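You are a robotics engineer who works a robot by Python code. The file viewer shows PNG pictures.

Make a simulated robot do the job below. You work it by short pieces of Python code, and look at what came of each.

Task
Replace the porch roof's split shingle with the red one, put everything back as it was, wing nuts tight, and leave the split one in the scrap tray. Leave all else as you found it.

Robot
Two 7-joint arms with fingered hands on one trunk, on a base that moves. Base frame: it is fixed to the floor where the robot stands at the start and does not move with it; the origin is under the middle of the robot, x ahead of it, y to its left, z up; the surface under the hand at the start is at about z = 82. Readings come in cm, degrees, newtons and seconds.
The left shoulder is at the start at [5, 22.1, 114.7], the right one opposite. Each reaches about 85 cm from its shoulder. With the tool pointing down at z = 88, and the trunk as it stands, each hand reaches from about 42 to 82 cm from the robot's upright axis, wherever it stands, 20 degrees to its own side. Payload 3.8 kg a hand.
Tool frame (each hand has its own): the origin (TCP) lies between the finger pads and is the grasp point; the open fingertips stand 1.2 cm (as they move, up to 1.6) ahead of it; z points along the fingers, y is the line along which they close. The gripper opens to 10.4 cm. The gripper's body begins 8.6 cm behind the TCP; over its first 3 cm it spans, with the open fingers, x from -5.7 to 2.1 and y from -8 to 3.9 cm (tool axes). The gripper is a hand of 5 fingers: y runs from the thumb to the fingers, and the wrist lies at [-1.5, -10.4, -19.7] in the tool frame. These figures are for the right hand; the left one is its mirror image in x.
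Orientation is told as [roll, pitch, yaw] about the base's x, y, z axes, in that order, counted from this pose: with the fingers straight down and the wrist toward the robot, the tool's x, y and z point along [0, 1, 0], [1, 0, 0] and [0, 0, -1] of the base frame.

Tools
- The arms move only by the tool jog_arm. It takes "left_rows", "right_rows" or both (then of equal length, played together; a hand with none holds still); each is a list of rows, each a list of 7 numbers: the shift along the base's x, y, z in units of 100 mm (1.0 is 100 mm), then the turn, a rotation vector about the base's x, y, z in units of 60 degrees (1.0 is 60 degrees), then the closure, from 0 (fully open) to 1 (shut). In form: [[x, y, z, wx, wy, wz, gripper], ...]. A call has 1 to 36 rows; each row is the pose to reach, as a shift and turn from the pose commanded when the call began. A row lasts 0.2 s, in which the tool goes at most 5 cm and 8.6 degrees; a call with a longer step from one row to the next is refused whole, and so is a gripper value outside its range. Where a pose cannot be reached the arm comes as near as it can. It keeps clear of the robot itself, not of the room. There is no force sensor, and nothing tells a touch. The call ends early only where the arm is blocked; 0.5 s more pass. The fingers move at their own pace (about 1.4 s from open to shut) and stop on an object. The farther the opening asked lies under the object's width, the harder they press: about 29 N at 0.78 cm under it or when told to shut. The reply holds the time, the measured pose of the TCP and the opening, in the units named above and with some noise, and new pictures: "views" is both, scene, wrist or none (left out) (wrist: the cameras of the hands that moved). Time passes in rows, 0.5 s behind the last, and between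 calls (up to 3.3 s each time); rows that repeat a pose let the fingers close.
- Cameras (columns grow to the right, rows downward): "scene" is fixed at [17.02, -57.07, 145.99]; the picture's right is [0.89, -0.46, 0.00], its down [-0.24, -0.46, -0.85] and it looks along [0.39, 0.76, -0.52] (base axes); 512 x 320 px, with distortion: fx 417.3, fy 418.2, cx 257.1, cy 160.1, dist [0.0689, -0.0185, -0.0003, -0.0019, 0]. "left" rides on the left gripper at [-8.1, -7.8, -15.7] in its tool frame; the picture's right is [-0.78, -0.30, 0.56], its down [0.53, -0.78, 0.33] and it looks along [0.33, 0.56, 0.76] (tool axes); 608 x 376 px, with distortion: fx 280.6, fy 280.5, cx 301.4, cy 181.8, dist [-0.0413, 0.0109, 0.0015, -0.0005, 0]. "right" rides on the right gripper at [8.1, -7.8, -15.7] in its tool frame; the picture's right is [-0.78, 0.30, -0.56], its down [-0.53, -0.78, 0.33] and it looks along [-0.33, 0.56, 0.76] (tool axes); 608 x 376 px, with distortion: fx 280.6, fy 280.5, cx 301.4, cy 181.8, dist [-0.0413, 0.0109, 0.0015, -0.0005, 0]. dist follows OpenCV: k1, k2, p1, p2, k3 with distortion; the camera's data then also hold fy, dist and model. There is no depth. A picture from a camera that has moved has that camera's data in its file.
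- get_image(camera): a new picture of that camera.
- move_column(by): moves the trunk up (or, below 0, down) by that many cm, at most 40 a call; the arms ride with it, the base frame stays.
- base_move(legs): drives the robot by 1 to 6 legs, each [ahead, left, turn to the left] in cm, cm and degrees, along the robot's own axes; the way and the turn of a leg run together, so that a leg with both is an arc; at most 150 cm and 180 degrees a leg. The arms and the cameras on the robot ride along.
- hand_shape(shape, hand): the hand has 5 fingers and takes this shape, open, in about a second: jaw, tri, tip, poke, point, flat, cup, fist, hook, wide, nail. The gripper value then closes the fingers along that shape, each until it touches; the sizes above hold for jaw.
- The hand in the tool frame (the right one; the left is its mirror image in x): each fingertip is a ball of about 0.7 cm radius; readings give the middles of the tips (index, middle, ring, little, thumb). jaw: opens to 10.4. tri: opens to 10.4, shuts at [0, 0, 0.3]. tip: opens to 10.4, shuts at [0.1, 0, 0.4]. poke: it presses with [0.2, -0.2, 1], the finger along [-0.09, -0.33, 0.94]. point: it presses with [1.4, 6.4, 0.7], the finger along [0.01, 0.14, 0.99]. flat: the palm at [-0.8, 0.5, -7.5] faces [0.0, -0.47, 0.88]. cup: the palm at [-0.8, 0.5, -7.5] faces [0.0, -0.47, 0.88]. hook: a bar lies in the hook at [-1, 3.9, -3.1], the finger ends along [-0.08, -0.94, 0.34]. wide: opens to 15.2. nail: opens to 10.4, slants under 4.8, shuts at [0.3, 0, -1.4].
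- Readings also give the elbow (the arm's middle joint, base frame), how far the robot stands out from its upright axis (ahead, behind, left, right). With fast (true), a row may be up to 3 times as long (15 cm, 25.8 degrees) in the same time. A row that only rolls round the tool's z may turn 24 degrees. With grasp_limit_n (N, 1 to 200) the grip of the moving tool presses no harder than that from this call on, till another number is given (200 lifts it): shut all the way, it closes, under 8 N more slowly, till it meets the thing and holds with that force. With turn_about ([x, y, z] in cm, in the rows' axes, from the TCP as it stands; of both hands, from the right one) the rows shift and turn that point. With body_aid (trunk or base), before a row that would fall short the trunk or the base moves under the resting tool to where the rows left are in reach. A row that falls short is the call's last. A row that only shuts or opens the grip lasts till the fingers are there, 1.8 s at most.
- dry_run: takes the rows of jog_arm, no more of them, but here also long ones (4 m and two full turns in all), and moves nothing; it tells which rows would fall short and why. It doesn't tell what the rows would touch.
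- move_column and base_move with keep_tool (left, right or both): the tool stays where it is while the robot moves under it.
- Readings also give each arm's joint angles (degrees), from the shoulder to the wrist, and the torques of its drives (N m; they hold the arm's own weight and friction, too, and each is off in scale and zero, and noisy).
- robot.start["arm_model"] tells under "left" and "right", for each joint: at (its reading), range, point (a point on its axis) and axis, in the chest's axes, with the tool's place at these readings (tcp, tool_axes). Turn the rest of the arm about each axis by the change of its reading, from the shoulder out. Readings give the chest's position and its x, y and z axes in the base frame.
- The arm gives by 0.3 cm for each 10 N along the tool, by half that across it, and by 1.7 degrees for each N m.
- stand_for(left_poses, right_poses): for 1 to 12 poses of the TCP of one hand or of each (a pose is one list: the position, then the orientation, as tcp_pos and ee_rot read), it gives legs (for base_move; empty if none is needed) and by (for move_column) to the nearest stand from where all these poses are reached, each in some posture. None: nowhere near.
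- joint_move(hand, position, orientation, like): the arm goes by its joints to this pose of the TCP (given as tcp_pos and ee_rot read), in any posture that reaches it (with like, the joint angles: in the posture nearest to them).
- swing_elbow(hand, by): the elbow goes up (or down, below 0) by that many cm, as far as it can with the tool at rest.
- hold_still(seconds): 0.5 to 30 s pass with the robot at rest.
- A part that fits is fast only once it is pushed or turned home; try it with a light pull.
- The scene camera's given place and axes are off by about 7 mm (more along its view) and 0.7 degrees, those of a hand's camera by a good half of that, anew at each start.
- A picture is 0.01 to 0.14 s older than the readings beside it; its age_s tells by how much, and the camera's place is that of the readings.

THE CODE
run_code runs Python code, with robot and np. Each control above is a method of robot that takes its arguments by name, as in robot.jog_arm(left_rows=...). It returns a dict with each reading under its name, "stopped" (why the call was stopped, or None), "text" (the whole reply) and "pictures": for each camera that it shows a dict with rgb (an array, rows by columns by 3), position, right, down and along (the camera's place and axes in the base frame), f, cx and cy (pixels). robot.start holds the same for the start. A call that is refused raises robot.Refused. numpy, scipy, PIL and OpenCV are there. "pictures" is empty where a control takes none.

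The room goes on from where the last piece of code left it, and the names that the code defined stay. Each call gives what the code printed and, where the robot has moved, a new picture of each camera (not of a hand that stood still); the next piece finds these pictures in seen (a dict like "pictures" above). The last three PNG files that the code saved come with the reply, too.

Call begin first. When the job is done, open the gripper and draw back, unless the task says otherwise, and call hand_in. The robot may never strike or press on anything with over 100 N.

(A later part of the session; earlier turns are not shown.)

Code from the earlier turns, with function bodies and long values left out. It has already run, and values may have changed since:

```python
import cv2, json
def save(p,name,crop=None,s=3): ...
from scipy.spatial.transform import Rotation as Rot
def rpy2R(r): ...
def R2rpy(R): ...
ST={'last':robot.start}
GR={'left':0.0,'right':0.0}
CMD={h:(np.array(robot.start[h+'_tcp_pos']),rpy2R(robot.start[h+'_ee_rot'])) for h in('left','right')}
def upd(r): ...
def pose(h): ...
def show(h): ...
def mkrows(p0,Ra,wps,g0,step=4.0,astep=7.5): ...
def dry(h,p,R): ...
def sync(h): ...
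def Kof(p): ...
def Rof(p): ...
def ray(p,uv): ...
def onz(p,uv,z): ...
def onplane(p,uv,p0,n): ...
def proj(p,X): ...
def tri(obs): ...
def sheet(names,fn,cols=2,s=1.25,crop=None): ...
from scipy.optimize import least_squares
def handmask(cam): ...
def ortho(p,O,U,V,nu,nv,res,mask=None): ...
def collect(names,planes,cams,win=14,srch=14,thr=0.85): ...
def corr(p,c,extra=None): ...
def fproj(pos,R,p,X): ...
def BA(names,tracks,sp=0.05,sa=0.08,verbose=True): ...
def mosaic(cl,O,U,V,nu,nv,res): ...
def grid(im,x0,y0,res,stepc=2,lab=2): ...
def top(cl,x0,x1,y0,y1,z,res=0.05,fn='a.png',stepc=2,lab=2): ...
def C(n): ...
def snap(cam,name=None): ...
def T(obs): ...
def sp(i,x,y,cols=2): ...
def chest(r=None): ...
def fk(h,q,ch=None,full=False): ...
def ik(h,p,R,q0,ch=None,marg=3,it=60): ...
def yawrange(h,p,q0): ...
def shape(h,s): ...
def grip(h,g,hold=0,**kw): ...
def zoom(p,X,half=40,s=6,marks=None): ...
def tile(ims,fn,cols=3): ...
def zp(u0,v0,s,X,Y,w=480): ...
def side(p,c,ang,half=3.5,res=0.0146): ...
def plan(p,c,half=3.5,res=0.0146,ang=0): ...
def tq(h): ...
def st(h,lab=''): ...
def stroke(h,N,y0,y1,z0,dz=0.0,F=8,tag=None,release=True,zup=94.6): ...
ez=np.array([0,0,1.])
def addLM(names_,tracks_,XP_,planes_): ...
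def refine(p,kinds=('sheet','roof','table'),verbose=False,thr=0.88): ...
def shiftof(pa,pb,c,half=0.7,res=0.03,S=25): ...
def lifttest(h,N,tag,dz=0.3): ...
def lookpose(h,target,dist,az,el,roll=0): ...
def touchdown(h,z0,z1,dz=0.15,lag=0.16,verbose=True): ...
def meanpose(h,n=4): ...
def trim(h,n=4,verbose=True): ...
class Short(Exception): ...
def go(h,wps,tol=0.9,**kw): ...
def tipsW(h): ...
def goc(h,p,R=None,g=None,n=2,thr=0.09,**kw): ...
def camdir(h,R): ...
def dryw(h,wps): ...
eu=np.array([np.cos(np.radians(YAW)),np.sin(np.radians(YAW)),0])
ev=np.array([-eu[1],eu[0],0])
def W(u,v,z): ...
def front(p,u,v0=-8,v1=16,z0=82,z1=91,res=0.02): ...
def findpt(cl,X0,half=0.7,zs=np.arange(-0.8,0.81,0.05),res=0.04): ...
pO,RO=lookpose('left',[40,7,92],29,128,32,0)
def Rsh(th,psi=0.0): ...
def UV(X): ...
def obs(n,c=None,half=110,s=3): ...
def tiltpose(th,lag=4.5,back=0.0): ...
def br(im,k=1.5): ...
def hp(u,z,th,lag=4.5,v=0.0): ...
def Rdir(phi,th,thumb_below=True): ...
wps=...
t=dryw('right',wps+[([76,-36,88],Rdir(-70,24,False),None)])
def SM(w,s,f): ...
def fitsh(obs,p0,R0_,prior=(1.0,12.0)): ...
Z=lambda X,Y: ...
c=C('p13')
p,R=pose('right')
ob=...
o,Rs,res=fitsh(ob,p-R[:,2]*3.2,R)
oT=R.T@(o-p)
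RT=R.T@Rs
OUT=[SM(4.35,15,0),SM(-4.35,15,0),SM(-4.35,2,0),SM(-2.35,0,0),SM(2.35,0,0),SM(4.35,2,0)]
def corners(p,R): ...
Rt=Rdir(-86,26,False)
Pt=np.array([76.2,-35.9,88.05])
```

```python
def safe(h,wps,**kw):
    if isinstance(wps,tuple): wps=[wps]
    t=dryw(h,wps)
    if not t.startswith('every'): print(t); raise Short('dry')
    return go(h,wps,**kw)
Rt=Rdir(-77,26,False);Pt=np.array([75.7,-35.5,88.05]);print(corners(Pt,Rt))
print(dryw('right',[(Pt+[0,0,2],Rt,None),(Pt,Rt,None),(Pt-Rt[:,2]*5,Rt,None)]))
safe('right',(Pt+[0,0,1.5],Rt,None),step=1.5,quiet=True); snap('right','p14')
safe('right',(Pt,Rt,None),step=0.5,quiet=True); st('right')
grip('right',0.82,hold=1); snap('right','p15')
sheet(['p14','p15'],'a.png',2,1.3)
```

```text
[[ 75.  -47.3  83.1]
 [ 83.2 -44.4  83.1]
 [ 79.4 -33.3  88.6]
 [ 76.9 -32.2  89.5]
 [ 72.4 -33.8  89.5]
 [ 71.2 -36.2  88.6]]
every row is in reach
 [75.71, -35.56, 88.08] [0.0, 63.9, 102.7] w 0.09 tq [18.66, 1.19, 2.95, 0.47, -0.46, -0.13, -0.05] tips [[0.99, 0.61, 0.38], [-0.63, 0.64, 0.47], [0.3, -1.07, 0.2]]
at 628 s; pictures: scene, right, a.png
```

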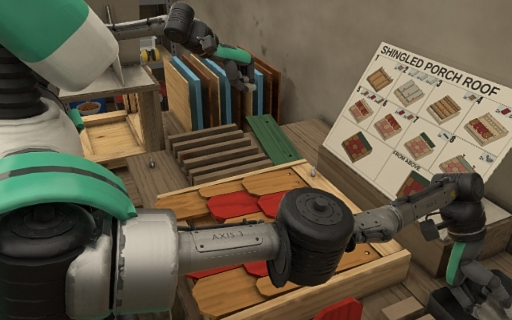

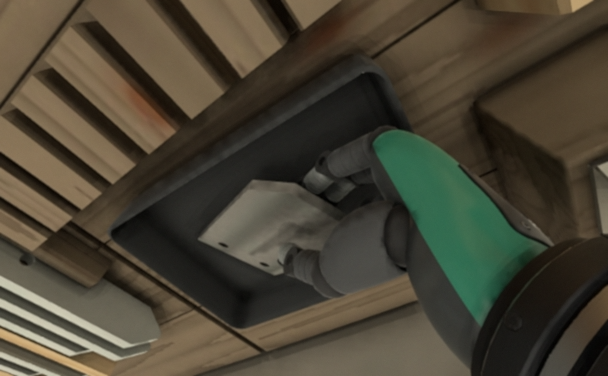

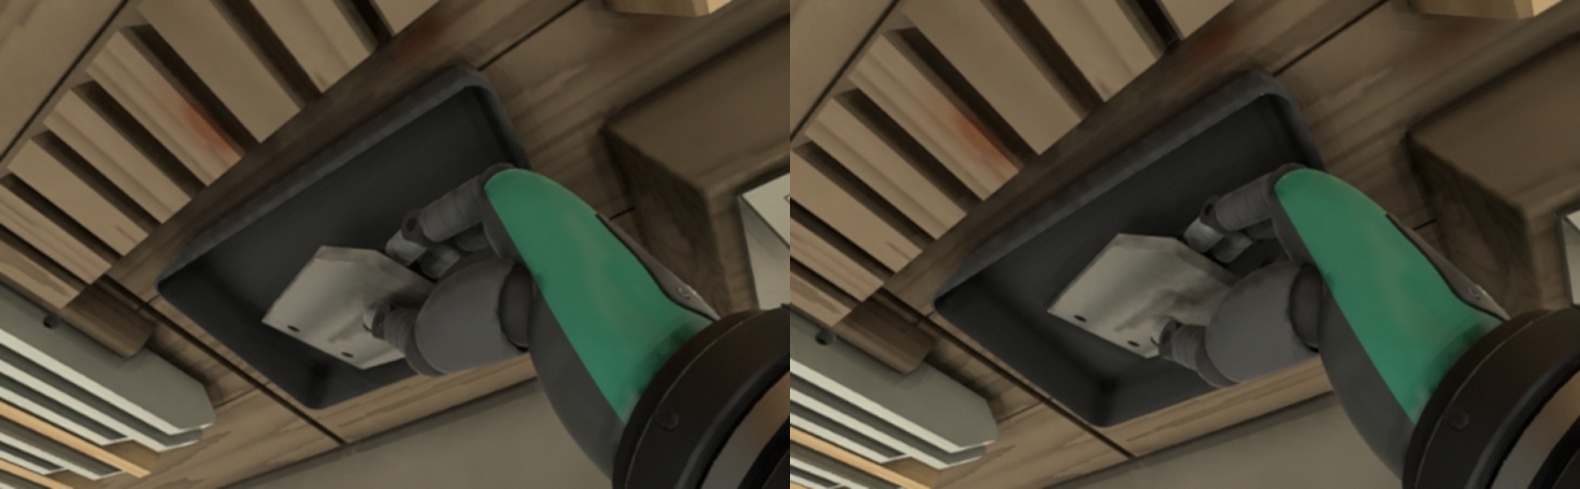

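```python
r=upd(robot.move_column(by=-9,keep_tool='both')); print(r['chest position'],r['chest axes'],r['stands out']); sync('left');sync('right'); show('right')
tips=tipsW('right');ft=tips[:2].mean(0);print(ft.round(2))
def byfinger(ft,R,g):
    y=np.interp(g,[0,0.2,0.4,0.6,0.8,1],[5.9,4.8,3.85,2.75,1.7,0.7]);return (np.array(ft)-R@[0,y,0.4],R,g)
bk=-np.array([np.cos(np.radians(-77)),np.sin(np.radians(-77)),0])
f0=np.array([ft[0],ft[1],0])
wps=[byfinger(f0+bk*0.3+[0,0,86.0],Rdir(-77,34,False),0.75),byfinger(f0+bk*0.8+[0,0,85.2],Rdir(-77,44,False),0.65),byfinger(f0+bk*1.6+[0,0,84.4],Rdir(-77,55,False),0.55),byfinger(f0+bk*2.6+[0,0,83.9],Rdir(-77,66,False),0.45)]
print([w[0].round(1) for w in wps]);print(dryw('right',wps))
```

```text
[12.73, 0.03, 107.05] [[0.9694, 0.0022, -0.2456], [-0.0023, 1.0, 0.0], [0.2456, 0.0006, 0.9694]] [71.6, 36.0, 56.7, 40.9]
right t 630.2 [75.88, -35.74, 88.14] [-0.2, 63.9, 102.5] w 1.94 q [99.5, 29.5, -80.0, 55.4, 55.6, -99.3, -80.4] elb [43.08, -33.92, 104.5]
[ 75.74 -35.4   86.53]
[array([ 75.8, -35.9,  87.9]), array([ 75.9, -36. ,  87.3]), array([ 75.9, -36. ,  86.5]), array([ 75.9, -35.9,  85.7])]
every row is in reach
at 630 s; pictures: scene
```

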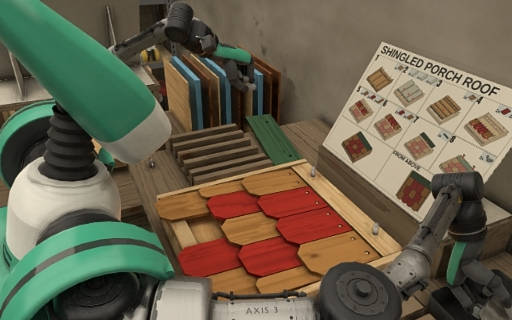

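```python
go('right',wps[:2],step=0.6,astep=3,quiet=True); snap('right','p16')
go('right',wps[2:],step=0.6,astep=3,quiet=True); snap('right','p17'); st('right')
sheet(['p16','p17'],'a.png',2,1.3)
```

```text
[75.6, -35.74, 85.73] [-0.2, 25.1, 103.0] w 5.49 tq [18.38, -0.17, 1.56, 2.66, 0.22, -0.19, -0.06] tips [[0.91, 3.57, 0.29], [-0.76, 3.6, 0.36], [-0.04, -3.68, 0.32]]
at 634 s; pictures: scene, right, a.png
```

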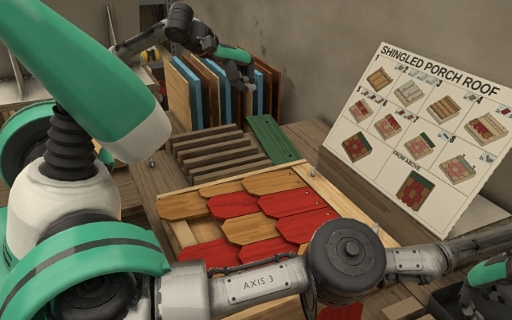

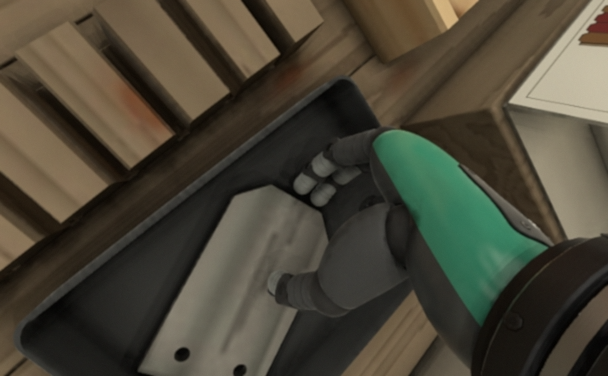

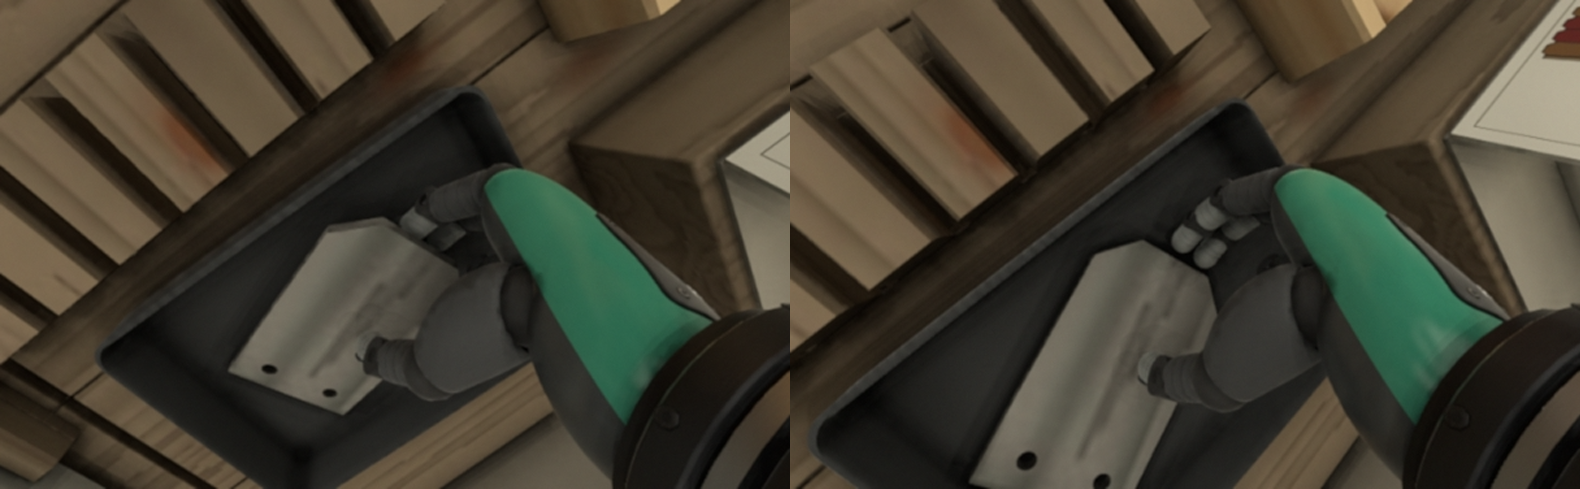

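```python
p,R=CMD['right']
safe('right',[(p+bk*0.8+[0,0,2],None,None),(p+bk*0.8+[-2,0,9],None,None),([65,-36,104],rpy2R([0,5,90]),None)],step=2,quiet=True); snap('right','p18')
r=upd(robot.move_column(by=9,keep_tool='both')); print(r['chest position']); sync('left');sync('right'); show('right'); show('left')
r=upd(robot.base_move(legs=[[-8,0,0]]));sync('left');sync('right');print(r['robot x, y, heading'],r['stopped'])
safe('right',([47,-27.5,105],rpy2R([0,0,88]),None)); snap('right','k0')
print([l for l in ST['last']['text'].split('\n') if 'allow' in l])
```

```text
[9.25, 0.05, 116.31]
right t 640.0 [64.74, -35.87, 103.96] [-0.1, 6.2, 90.3] w 5.49 q [95.1, 49.3, -66.9, 53.9, 107.4, -102.8, -79.9] elb [34.47, -42.4, 116.24]
left t 640.0 [58.44, 26.37, 108.11] [0.1, -10.3, -0.1] w 0.0 q [107.6, 78.3, -82.5, 126.5, 66.1, -71.6, 51.5] elb [21.64, 49.86, 117.74]
[0.87, 0.17, 0.2] None
right t 642.8 [46.71, -27.51, 105.2] [-0.3, 0.2, 87.8] w 5.52 q [84.9, 68.7, -59.7, 95.3, 119.2, -89.9, -57.6] elb [18.3, -48.08, 114.43]
   err [-0.29 -0.01  0.2 ] [-0.2 -0.3 -0.2]
["right joints allow a turn about the tool's z of: [230.0, -110.0]"]
at 643 s; pictures: scene, right, left
```

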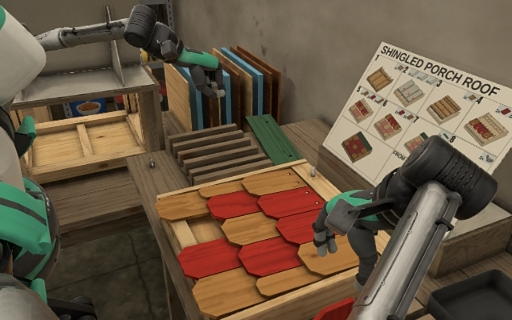

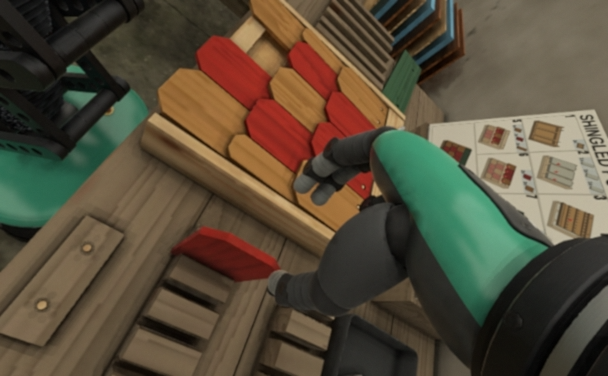

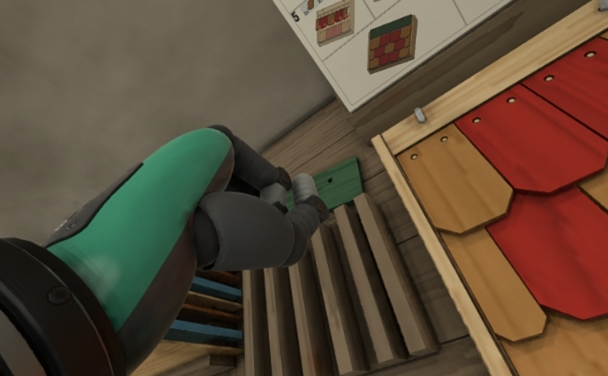

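```python
refine('k0',verbose=True)
c=np.array([46.7,-27.4,97.6])
tile([plan(n,c,5,10/480.) for n in['k0','m2r','q2','q4','t5','r2']],'a.png',3)
```

```text
k0 n 81 corr [-0.09 -0.1  -0.   -0.04  0.05 -0.05] res 0.11576179834766265
at 643 s; pictures: a.png
```

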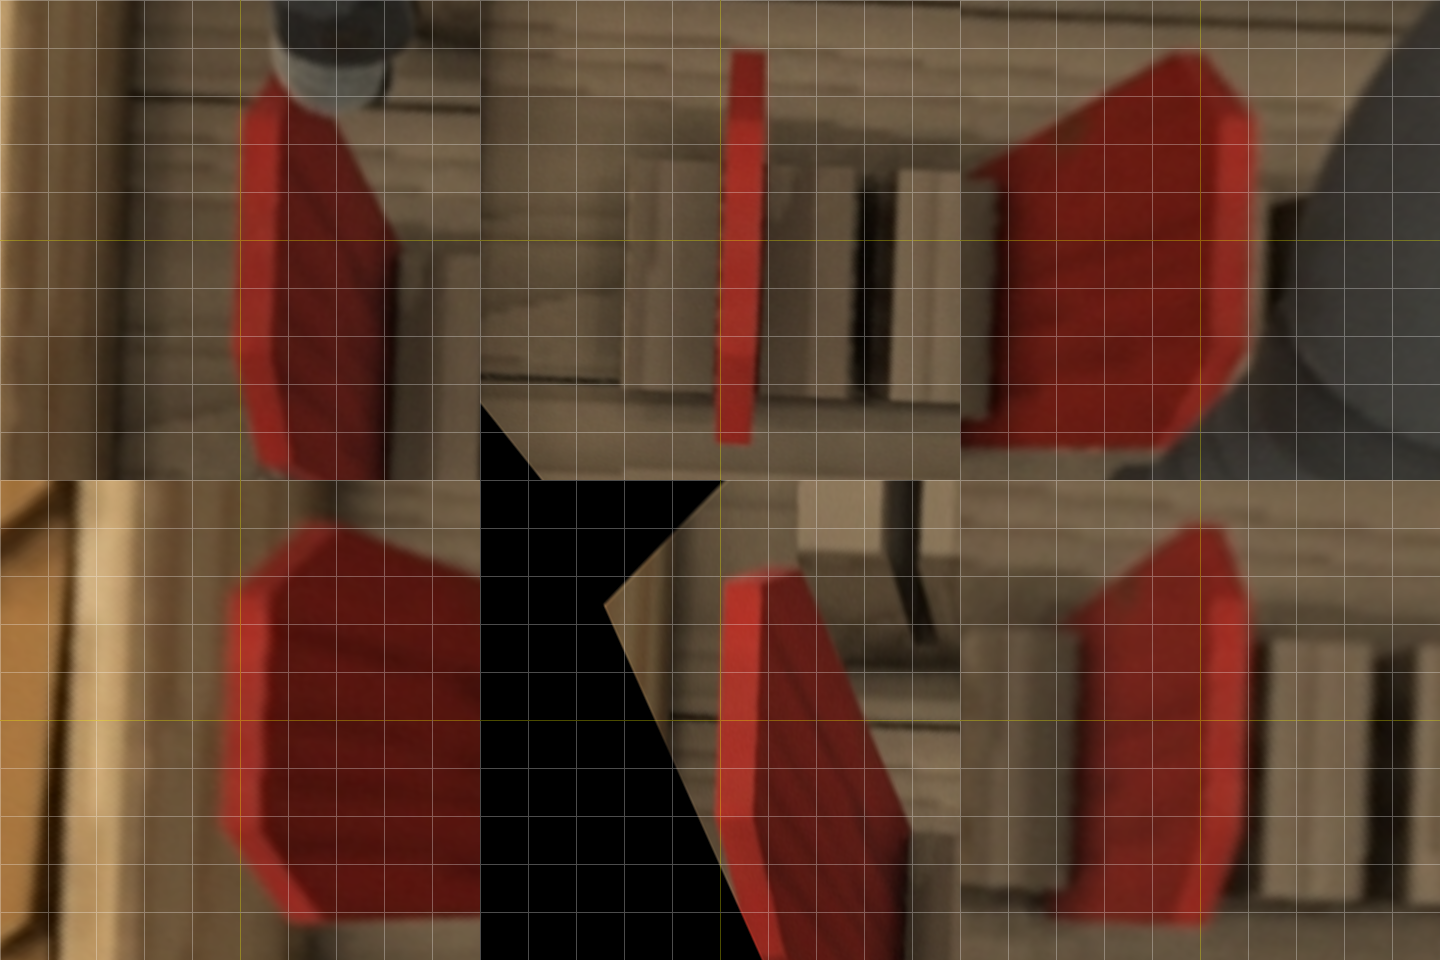

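```python
grip('right',0.65)
Rr=rpy2R([0,0,87.7])
goc('right',[46.85,-27.75,100],Rr,step=2)
goc('right',[46.85,-27.75,95.3],Rr,step=1.2); st('right'); snap('right','k1')
grip('right',1.0,hold=2,grasp_limit_n=22); st('right','shut'); snap('right','k2')
p=CMD['right'][0].copy()
go('right',(p+[0,0,2],None,None),step=0.5,quiet=True); st('right')
go('right',(p+[0,0,9],None,None),step=1.2,quiet=True); st('right'); snap('right','k3')
sheet(['k1','k3'],'a.png',2,1.3)
```

```text
[46.88, -27.65, 95.37] [-0.1, -0.1, 87.5] w 3.64 tq [10.55, 2.88, 8.17, -0.35, 0.73, 0.22, 0.03] tips [[0.82, 2.49, 0.39], [-0.77, 2.46, 0.37], [0.0, -2.58, 0.32]]
shut [46.81, -27.77, 95.49] [0.0, 0.2, 87.7] w 0.18 tq [10.08, 3.39, 7.27, 0.19, 0.52, 0.13, -0.07] tips [[1.33, 0.38, 0.41], [-1.4, 0.38, 0.3], [0.18, -1.25, 0.37]]
 [46.96, -27.69, 97.47] [0.0, 0.2, 87.8] w 0.25 tq [10.28, 2.66, 8.39, 0.51, 0.7, 0.29, 0.03] tips [[0.54, 0.49, 0.54], [-1.2, 0.53, 0.27], [-0.06, -1.21, 0.25]]
 [46.81, -27.7, 104.5] [0.0, 0.3, 87.8] w 0.17 tq [10.51, 2.03, 7.5, 0.08, 0.74, 0.41, -0.05] tips [[0.1, 0.66, 0.39], [-1.2, 0.53, 0.27], [-0.29, -1.06, 0.22]]
at 653 s; pictures: scene, right, a.png
```

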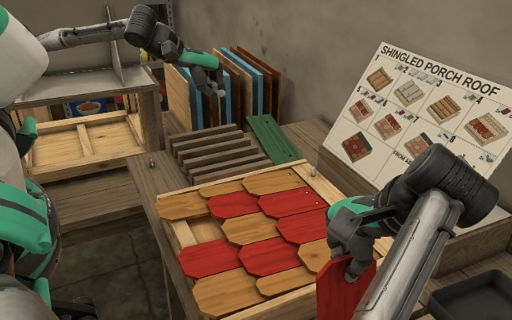

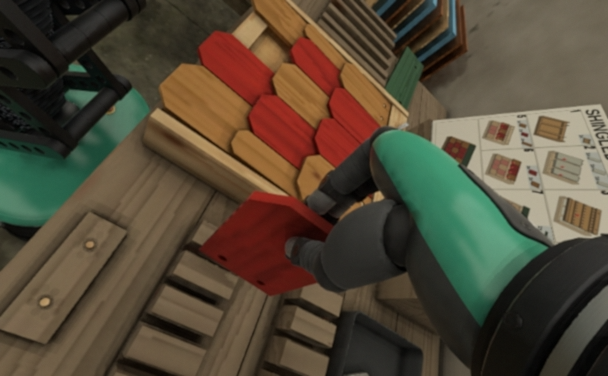

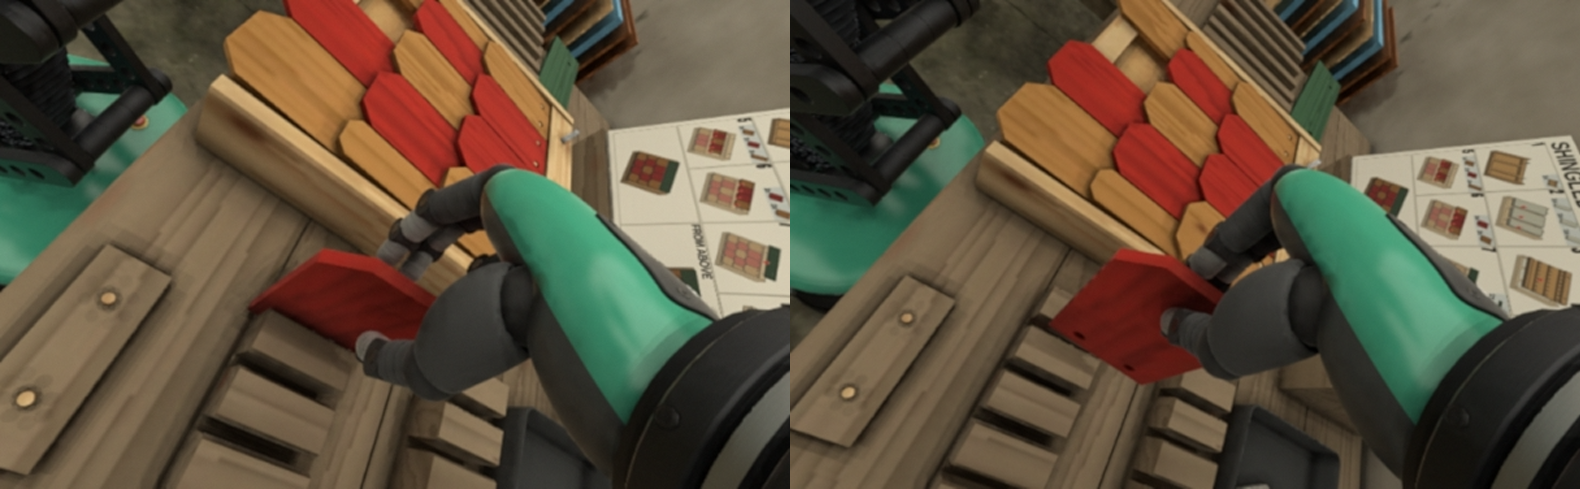

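```python
safe('right',[([47,-24,109],rpy2R([0,0,60]),None),([46,-12,111],rpy2R([0,-10,0]),None)],step=3,quiet=True); st('right')
r=upd(robot.base_move(legs=[[-24.7,0,0]],keep_tool='right'));sync('left');sync('right');print(r['robot x, y, heading'],r['stopped'],r['time']); st('right'); show('right')
snap('right','k4')
wps=[([37,-4,107],Rsh(52,8),None),([32,4,99],Rsh(22,8),None),(W(-4,0,94),Rsh(10,5),None)]
print(dryw('right',wps)); print(dryw('left',[(pO+[0,0,8],RO,None),(pO,RO,None)]))
```

```text
[45.94, -12.17, 111.22] [0.1, -10.1, 0.0] w 0.19 tq [11.05, -0.27, 7.1, -2.31, -0.92, 0.3, 0.02] tips [[0.41, 0.46, 0.41], [-1.06, 0.49, 0.46], [-0.28, -1.16, 0.21]]
[-24.23, -0.18, 0.1] None 662.1
 [46.12, -12.09, 111.19] [-0.1, -9.9, 0.0] w 0.05 tq [17.41, 0.36, 7.03, 0.16, -0.59, 0.69, 0.03] tips [[0.94, 0.57, 0.48], [-0.9, 0.47, 0.26], [0.24, -1.1, 0.21]]
right t 662.1 [46.12, -12.09, 111.19] [-0.1, -9.9, 0.0] w 0.05 q [101.2, 27.4, -73.6, 71.1, 55.4, -73.5, 43.3] elb [7.84, -33.02, 118.65]
every row is in reach
every row is in reach
at 662 s; pictures: scene, right, left
```

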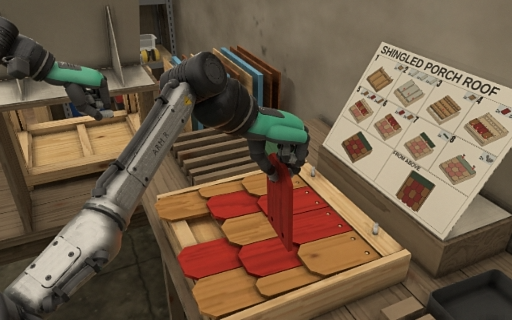

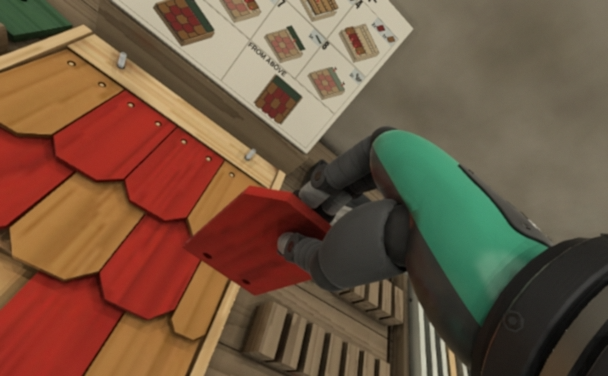

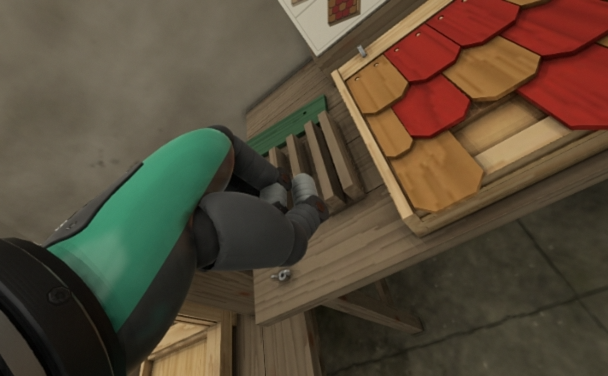

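```python
def uvtop(p,z,u0=-1,u1=17,v0=-6,v1=6,res=0.03,k=1.4,slope=0.0):
    p=C(p) if isinstance(p,str) else p
    nu,nv=int((v1-v0)/res),int((u1-u0)/res)
    im,_=ortho(p,W(u1,v1,z-slope*u1),-ev,-eu+ez*slope,nu,nv,res);im=br(im,k);ov=im.copy()
    for v in range(int(np.ceil(v0)),int(v1)+1):
        a=int(round((v1-v)/res));cv2.line(ov,(a,0),(a,nv),(255,255,255),1)
        if v%2==0: cv2.putText(im,str(v),(a-8,12),0,0.45,(0,255,255),1)
    for u in range(int(np.ceil(u0)),int(u1)+1):
        a=int(round((u1-u)/res));cv2.line(ov,(0,a),(nu,a),(255,255,255),1);cv2.putText(im,str(u),(2,a+4),0,0.45,(0,255,255),1)
    return cv2.addWeighted(ov,0.2,im,0.8,0)
ns=['o8','o15','p6','k3']
for n in ns: print(n,UV(refine(n)['position']))
tile([uvtop(n,87.8) for n in ns],'a.png',4)
```

```text
o8 [[ -7.9   19.07 107.4 ]]
o15 [[ -7.95  19.05 107.38]]
p6 [[-15.31   6.66  98.99]]
k3 [[  8.29 -42.28 120.44]]
at 662 s; pictures: a.png
```

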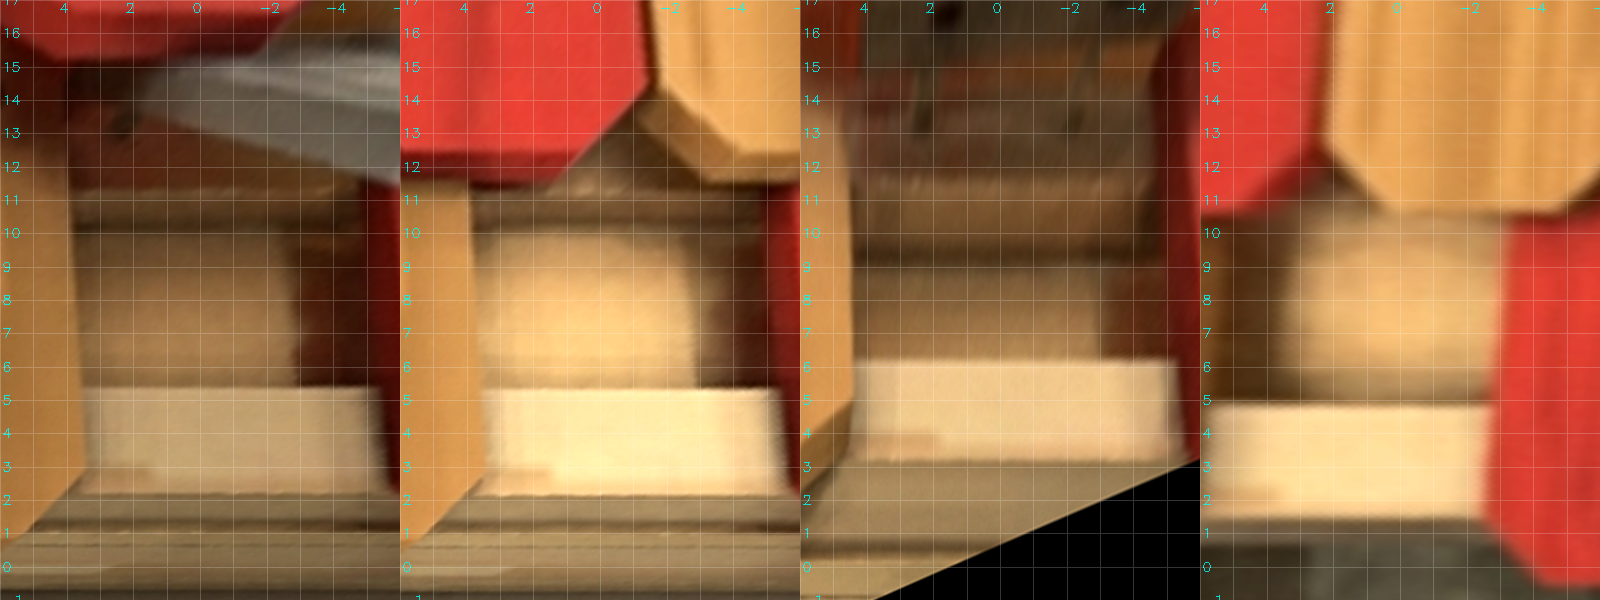

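```python
rowsL,pc,Rc,_=mkrows(*CMD['left'],[(pO+[0,0,8],RO,None),(pO,RO,None)],GR['left'],4,7.5)
safe('left',[(pO+[0,0,8],RO,None),(pO,RO,None)],quiet=True)
safe('right',[([37,-4,107],Rsh(52,8),None),([32,4,99],Rsh(22,6),None),(W(-3.5,0,92.5),Rsh(8,0),None)],step=3,astep=6); st('right')
snap('left','i0l'); snap('right','i0r'); refine('i0l',('sheet',),True); refine('i0r',('sheet',),True)
p,R=pose('right')
tile([zoom(C('i0l'),W(2,0,91.5),110,3),br(zoom(C('i0r'),p+R[:,2]*3,110,3),1.6)],'a.png',2)
```

```text
right t 667.5 [28.05, 7.18, 92.56] [-0.7, -82.1, -1.8] w 0.0 q [60.7, 8.0, -105.2, 84.3, -63.9, -100.3, 107.6] elb [3.6, -23.28, 98.16]
   err [-0.2  -0.06  0.06] [-0.1 -0.1 -0.2]
 [28.05, 7.18, 92.56] [-0.7, -82.1, -1.8] w 0.0 tq [11.7, -2.57, 6.18, 2.83, -0.83, -0.28, -0.04] tips [[0.65, 0.28, 0.43], [-0.56, 0.6, 0.4], [-0.33, -1.22, 0.23]]
i0l n 118 corr [ 0.01  0.04  0.02 -0.02  0.    0.07] res 0.04634356673044948
i0r n 49 corr [-0.02 -0.02 -0.    0.02  0.01 -0.08] res 0.10669382340526568
at 668 s; pictures: scene, right, left, a.png
```

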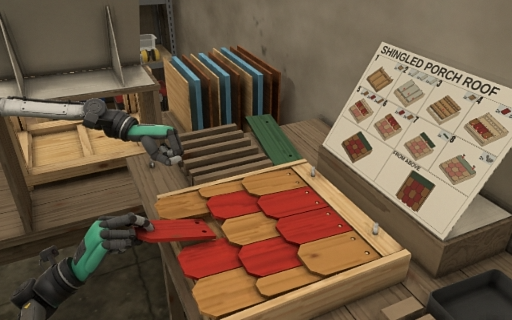

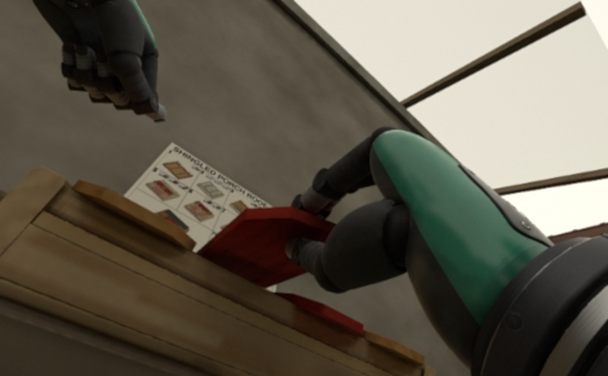

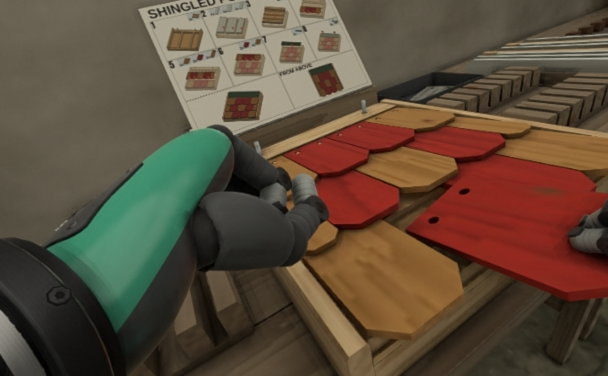

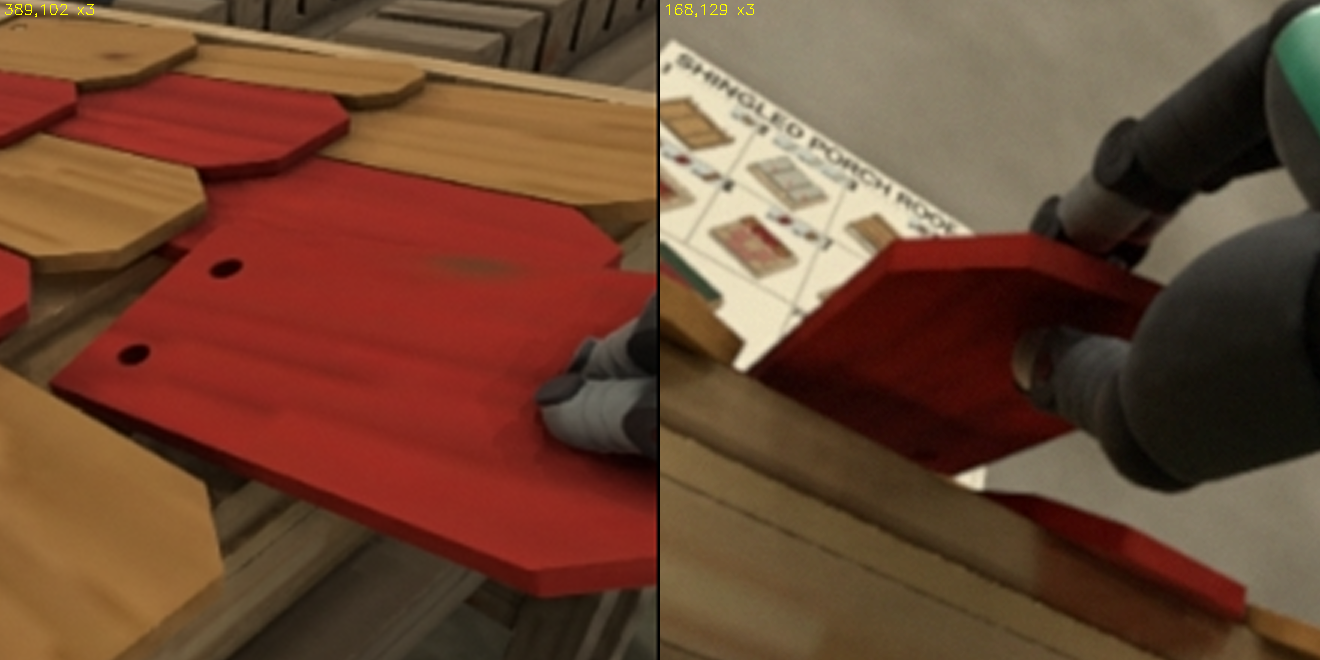

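```python
def ZZ(u0,v0,s): return lambda X,Y:np.array([u0+(X-(s-1)/2)/s,v0+(Y-(s-1)/2)/s])
a=ZZ(389,102,3);b=ZZ(168,129,3);cl_,cr_=C('i0l'),C('i0r')
ob=[(cl_,SM(4.35,15,1),a(51,383)),(cl_,SM(2.22,13.2,1),a(133,354)),(cl_,SM(-2.22,13.2,1),a(226,268)),(cl_,SM(4.35,2,1),a(539,570)),(cl_,SM(4.35,2,-1),a(537,597)),
(cr_,SM(4.35,2,1),b(234,241)),(cr_,SM(4.35,2,-1),b(225,271)),(cr_,SM(2.35,0,1),b(371,233)),(cr_,SM(2.35,0,-1),b(367,267)),(cr_,SM(-2.22,13.2,-1),b(266,455))]
p,R=CMD['right']
o,Rs,res=fitsh(ob,p-R[:,2]*2.5,R);print(res)
oT=R.T@(o-p);RT=R.T@Rs;print('tail in tool',oT.round(2),np.degrees(Rot.from_matrix(RT).as_rotvec()).round(1))
print(UV(np.array([o+Rs@m for m in OUT])))
def shpose(u,z,th,v=0.0,yaw=0.0):
    """hand pose that puts the head's lower edge (middle) at u,v,z with the tail raised th degrees"""
    Rs=Rsh(th,yaw);o=W(u,v,z)-Rs@SM(0,15,-1);R=Rs@RT.T;return (o-R@oT,R,None)
# slot sides from the top view
top([C('k3'),C('o15'),C('k0')],28,46,-2,16,89.2,0.03,'b.png',1,1)
print(UV(np.array([[33.9,11.52,89.5],[33.5,2.6,89.5]])))
for w in(shpose(8,89.6,9),shpose(9.5,87.7,9),shpose(12.2,87.9,4.4)): print(UV(w[0]),ik('right',w[0],w[1],ST['last']['right_joint angles'])[0].round())
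```

```text
[-0.8 -0.5  0.9 -0.2  0.1 -0.2 -1.6 -0.6  2.3  0.2 -0.5 -0.7  0.4  1.1
 -0.6 -0.5 -0.1  0.3 -0.9  0.3]
tail in tool [ 0.    0.1  -2.63] [  8.1  -1.1 -13. ]
[[ 8.2   3.72 87.87]
 [ 8.45 -4.75 89.82]
 [-4.04 -4.31 93.38]
 [-6.02 -2.29 93.49]
 [-6.16  2.29 92.44]
 [-4.29  4.17 91.44]]
[[ 1.97  4.5  89.5 ]
 [ 1.93 -4.43 89.5 ]]
[[-4.130e+00  3.000e-02  9.221e+01]] [  56.    2. -103.   72.  -69. -107.  122.]
[[-2.630e+00  3.000e-02  9.031e+01]] [  55.   -1. -103.   65.  -69. -105.  127.]
[[-1.000e-01  3.000e-02  8.953e+01]] [  54.   -6. -103.   50.  -70. -104.  136.]
at 668 s; pictures: b.png
```

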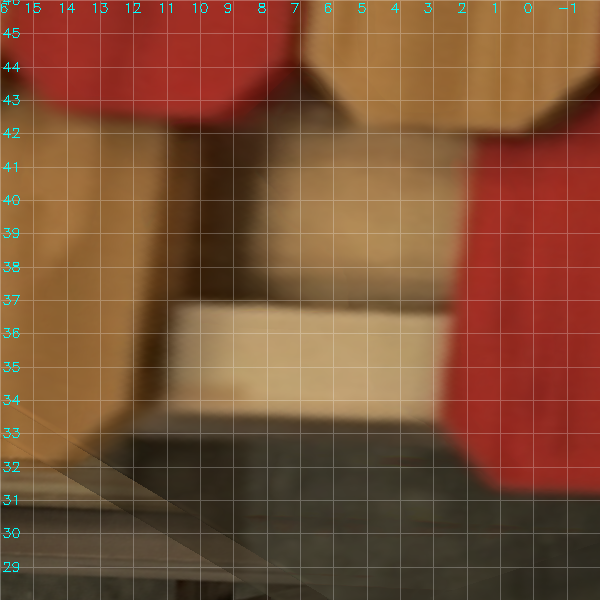

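```python
safe('right',shpose(8.6,89.7,8),step=1,astep=4,quiet=True); st('right')
snap('left','i1l'); snap('right','i1r'); refine('i1l',('sheet',),True); refine('i1r',('sheet',),True)
def model(p,R): 
    return np.array([p+R@(oT+RT@SM(w,s,f)) for f in(1,-1) for w,s in((4.35,15),(-4.35,15),(-4.35,2),(-2.35,0),(2.35,0),(4.35,2),(2.22,13.2),(-2.22,13.2))])
p,R=CMD['right']
tile([br(zoom(C('i1l'),W(2,0,91),105,4,model(p,R)[:8]),1.3),br(zoom(C('i1r'),p+R[:,2]*3,70,6,model(p,R)[[4,5,8,9,12,13,14,15]]),1.8)],'a.png',2)
```

```text
[28.0, 7.25, 92.08] [90.7, -77.0, -92.6] w 0.0 tq [11.28, -3.5, 4.4, 3.53, -0.75, -0.31, -0.06] tips [[0.68, 0.36, 0.41], [-0.56, 0.6, 0.4], [-0.1, -1.27, 0.11]]
i1l n 118 corr [ 0.    0.03  0.01 -0.02  0.01  0.08] res 0.04953008651126822
i1r n 41 corr [-0.02 -0.02  0.    0.04 -0.   -0.06] res 0.06856953522570564
at 669 s; pictures: scene, right, a.png
```

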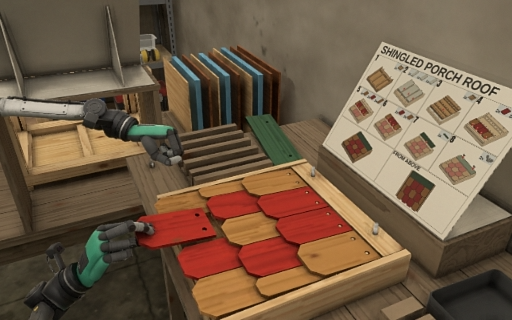

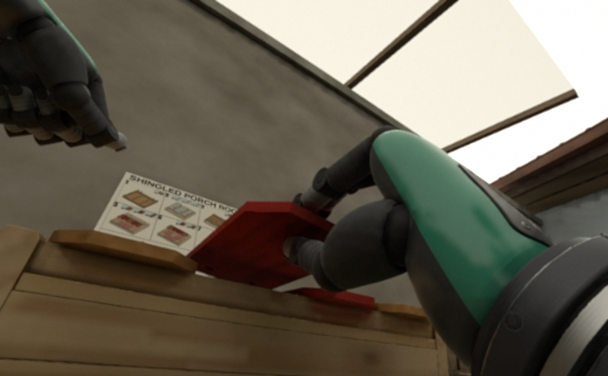

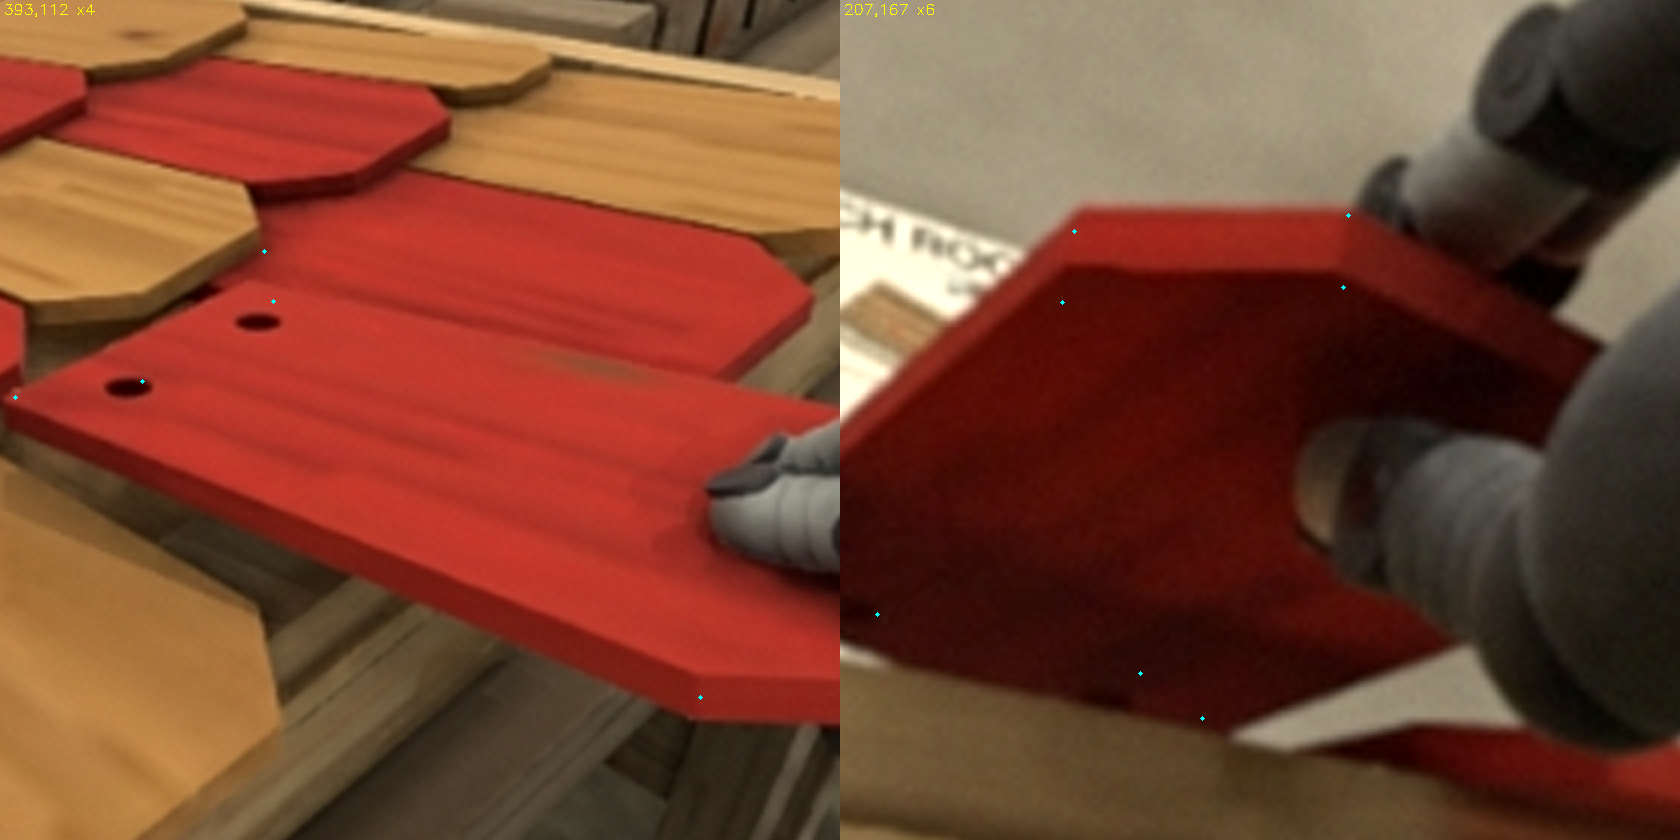

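```python
a=ZZ(393,112,4);b=ZZ(207,167,6);cl_,cr_=C('i1l'),C('i1r')
ob=[(cl_,SM(4.35,15,1),a(4,403)),(cl_,SM(2.22,13.2,1),a(128,387)),(cl_,SM(-2.22,13.2,1),a(258,321)),(cl_,SM(4.35,2,1),a(700,673)),(cl_,SM(4.35,2,-1),a(695,719)),(cl_,SM(-4.35,15,1),a(244,279)),
(cr_,SM(4.35,2,1),b(1081-840,205)),(cr_,SM(4.35,2,-1),b(1068-840,267)),(cr_,SM(2.35,0,1),b(1349-840,208)),(cr_,SM(2.35,0,-1),b(1343-840,270))]
p,R=CMD['right']
o,Rs,res=fitsh(ob,p+R@oT,R@RT);print(res)
oT=R.T@(o-p);RT=R.T@Rs;print('tail in tool',oT.round(2),np.degrees(Rot.from_matrix(RT).as_rotvec()).round(1))
print(UV(np.array([o+Rs@m for m in OUT])))
```

```text
[-0.6 -0.4  0.2  0.4 -0.4  0.1 -0.1 -0.1 -0.2  0.3  0.6 -0.1  0.4 -0.1
 -0.4  0.5  0.7 -0.7  0.   0.2]
tail in tool [-0.07  0.11 -2.45] [ 9.6  0.2 -7.8]
[[ 8.69  4.74 90.16]
 [ 8.85 -3.92 89.36]
 [-3.98 -4.34 91.46]
 [-5.98 -2.41 91.97]
 [-6.07  2.27 92.4 ]
 [-4.13  4.32 92.26]]
at 669 s; pictures: none, as the robot has not moved
```

```python
safe('right',[shpose(9.3,89.2,8.5,0.03),shpose(9.6,88.5,8.5,0.03),shpose(9.8,87.95,8.5,0.03),shpose(9.8,87.65,8.5,0.03)],step=0.5,astep=3,quiet=True); st('right'); print(UV(pose('right')[0]),UV(CMD['right'][0]))
snap('left','i2l'); snap('right','i2r'); refine('i2l',('sheet',)); refine('i2r',('sheet',))
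def look2(t):
    p,R=CMD['right']
    tile([br(zoom(C(t+'l'),W(4.5,0,90),105,4,model(p,R)[:8]),1.3),br(zoom(C(t+'r'),p+R[:,2]*3,105,4,model(p,R)[[4,5,12,13]]),1.8)],'a.png',2)
look2('i2')
```

```text
[29.11, 7.22, 90.27] [98.9, -81.9, -101.7] w 0.0 tq [10.06, -4.73, 4.19, 3.77, -0.7, -0.37, 0.01] tips [[1.11, 0.39, 0.44], [-0.55, 0.44, 0.27], [0.42, -1.24, 0.25]]
[[-2.640e+00  1.000e-02  9.027e+01]] [[-2.520e+00  8.000e-02  9.021e+01]]
at 671 s; pictures: scene, right, a.png
```

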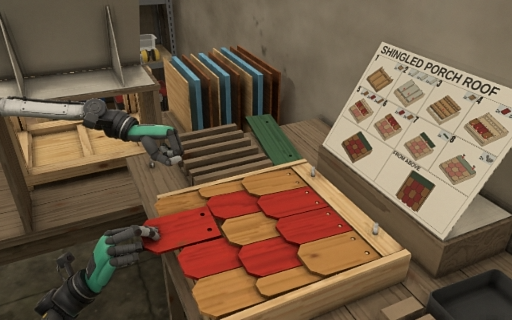

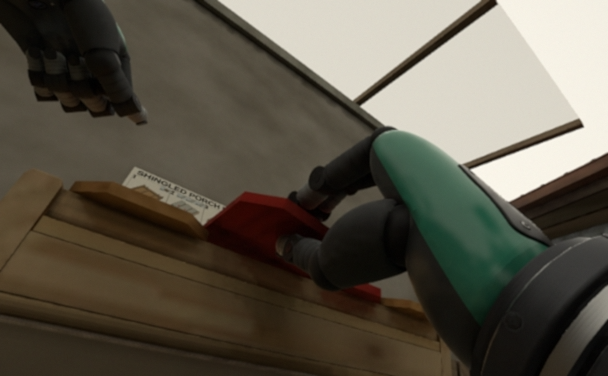

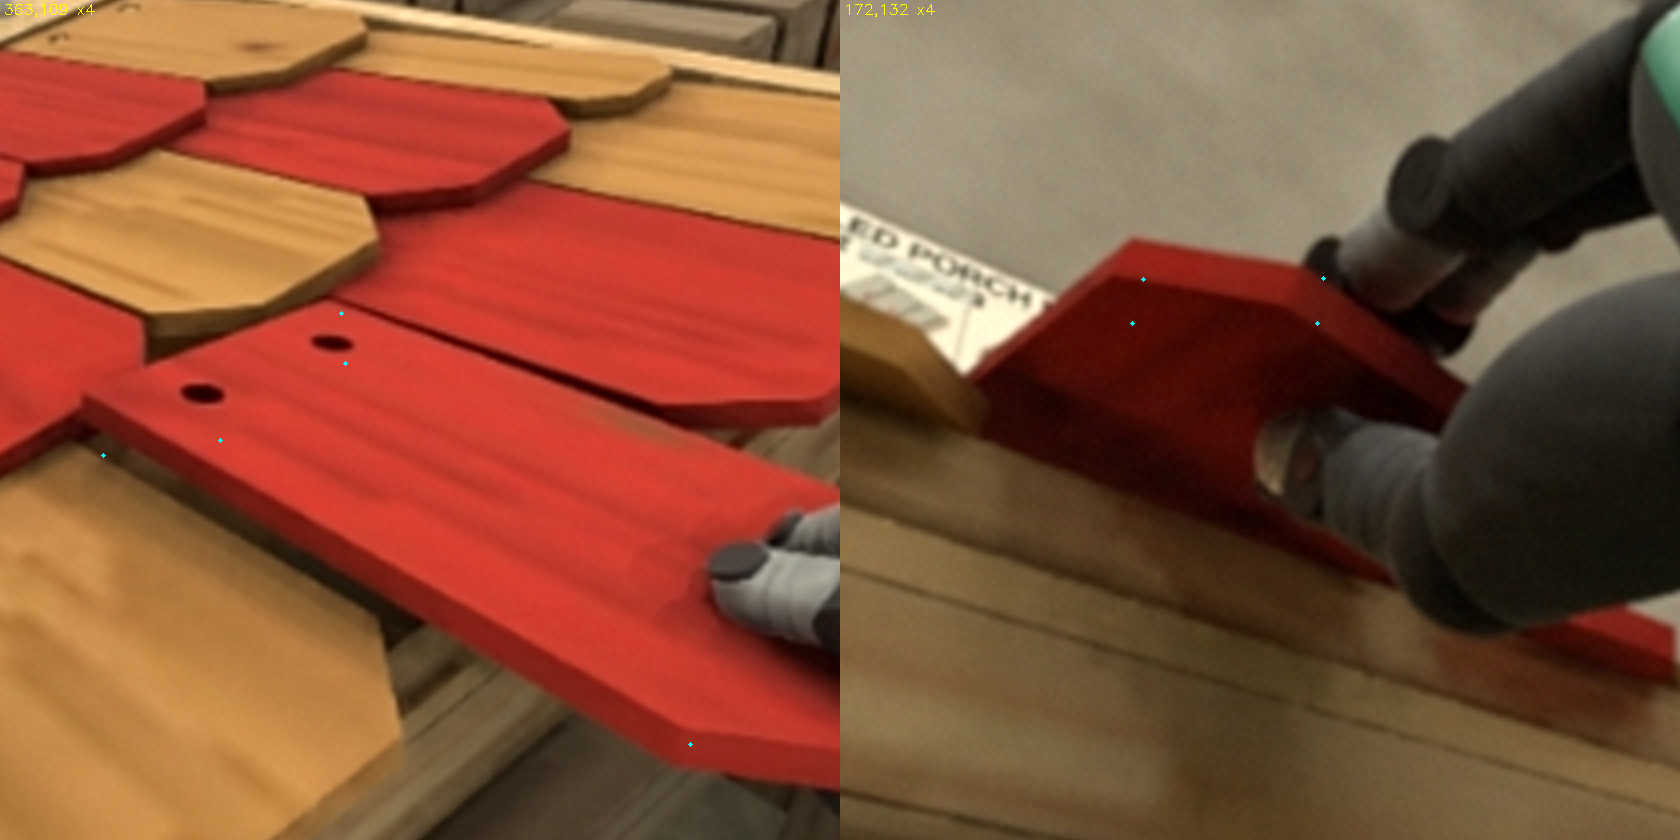

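```python
a=ZZ(363,109,4);b=ZZ(172,132,4);cl_,cr_=C('i2l'),C('i2r')
ob=[(cl_,SM(4.35,15,1),a(83,396)),(cl_,SM(2.22,13.2,1),a(202,393)),(cl_,SM(-2.22,13.2,1),a(332,343)),(cl_,SM(4.35,2,1),a(687,725)),(cl_,SM(4.35,2,-1),a(690,770)),(cl_,SM(-4.35,15,1),a(328,299)),
(cr_,SM(4.35,2,1),b(1133-840,238)),(cr_,SM(4.35,2,-1),b(1118-840,276)),(cr_,SM(2.35,0,1),b(1308-840,269)),(cr_,SM(2.35,0,-1),b(1296-840,310))]
p,R=CMD['right']
o,Rs,res=fitsh(ob,p+R@oT,R@RT);print(res)
print('tail in tool',(R.T@(o-p)).round(2),np.degrees(Rot.from_matrix(R.T@Rs).as_rotvec()).round(1))
print(UV(np.array([o+Rs@(m+[0,-0.4,0]) for m in OUT])))
```

```text
[-0.1 -0.5  0.7  0.8 -0.2  0.   1.   1.2 -2.9  0.  -0.5 -0.1  1.8 -0.1
  0.3  0.5  0.8 -0.9 -0.5 -0.3]
tail in tool [ 0.25 -0.24 -2.48] [3.3 0.8 1.2]
[[ 9.97  4.88 89.7 ]
 [ 9.99 -3.71 88.33]
 [-3.   -3.82 88.8 ]
 [-5.   -1.86 89.19]
 [-5.01  2.78 89.93]
 [-3.02  4.77 90.17]]
at 671 s; pictures: none, as the robot has not moved
```

```python
oT=R.T@(o-p);RT=R.T@Rs
safe('right',[shpose(9.8,88.9,7,0.0),shpose(9.8,88.4,7.5,0.0),shpose(9.8,87.85,8,0.0)],step=0.4,astep=3,quiet=True,grasp_limit_n=12); st('right'); print(UV(pose('right')[0]),UV(CMD['right'][0]))
snap('left','i3l'); snap('right','i3r'); refine('i3l',('sheet',)); refine('i3r',('sheet',)); look2('i3')
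```

```text
[29.2, 6.95, 90.47] [-13.4, -85.4, 10.4] w 0.12 tq [10.56, -3.07, 5.24, 3.4, -0.75, -0.25, -0.07] tips [[0.83, 0.5, 0.36], [-0.89, 0.38, 0.38], [0.42, -1.24, 0.25]]
[[-2.54 -0.25 90.47]] [[-2.51 -0.28 90.38]]
at 672 s; pictures: scene, right, a.png
```

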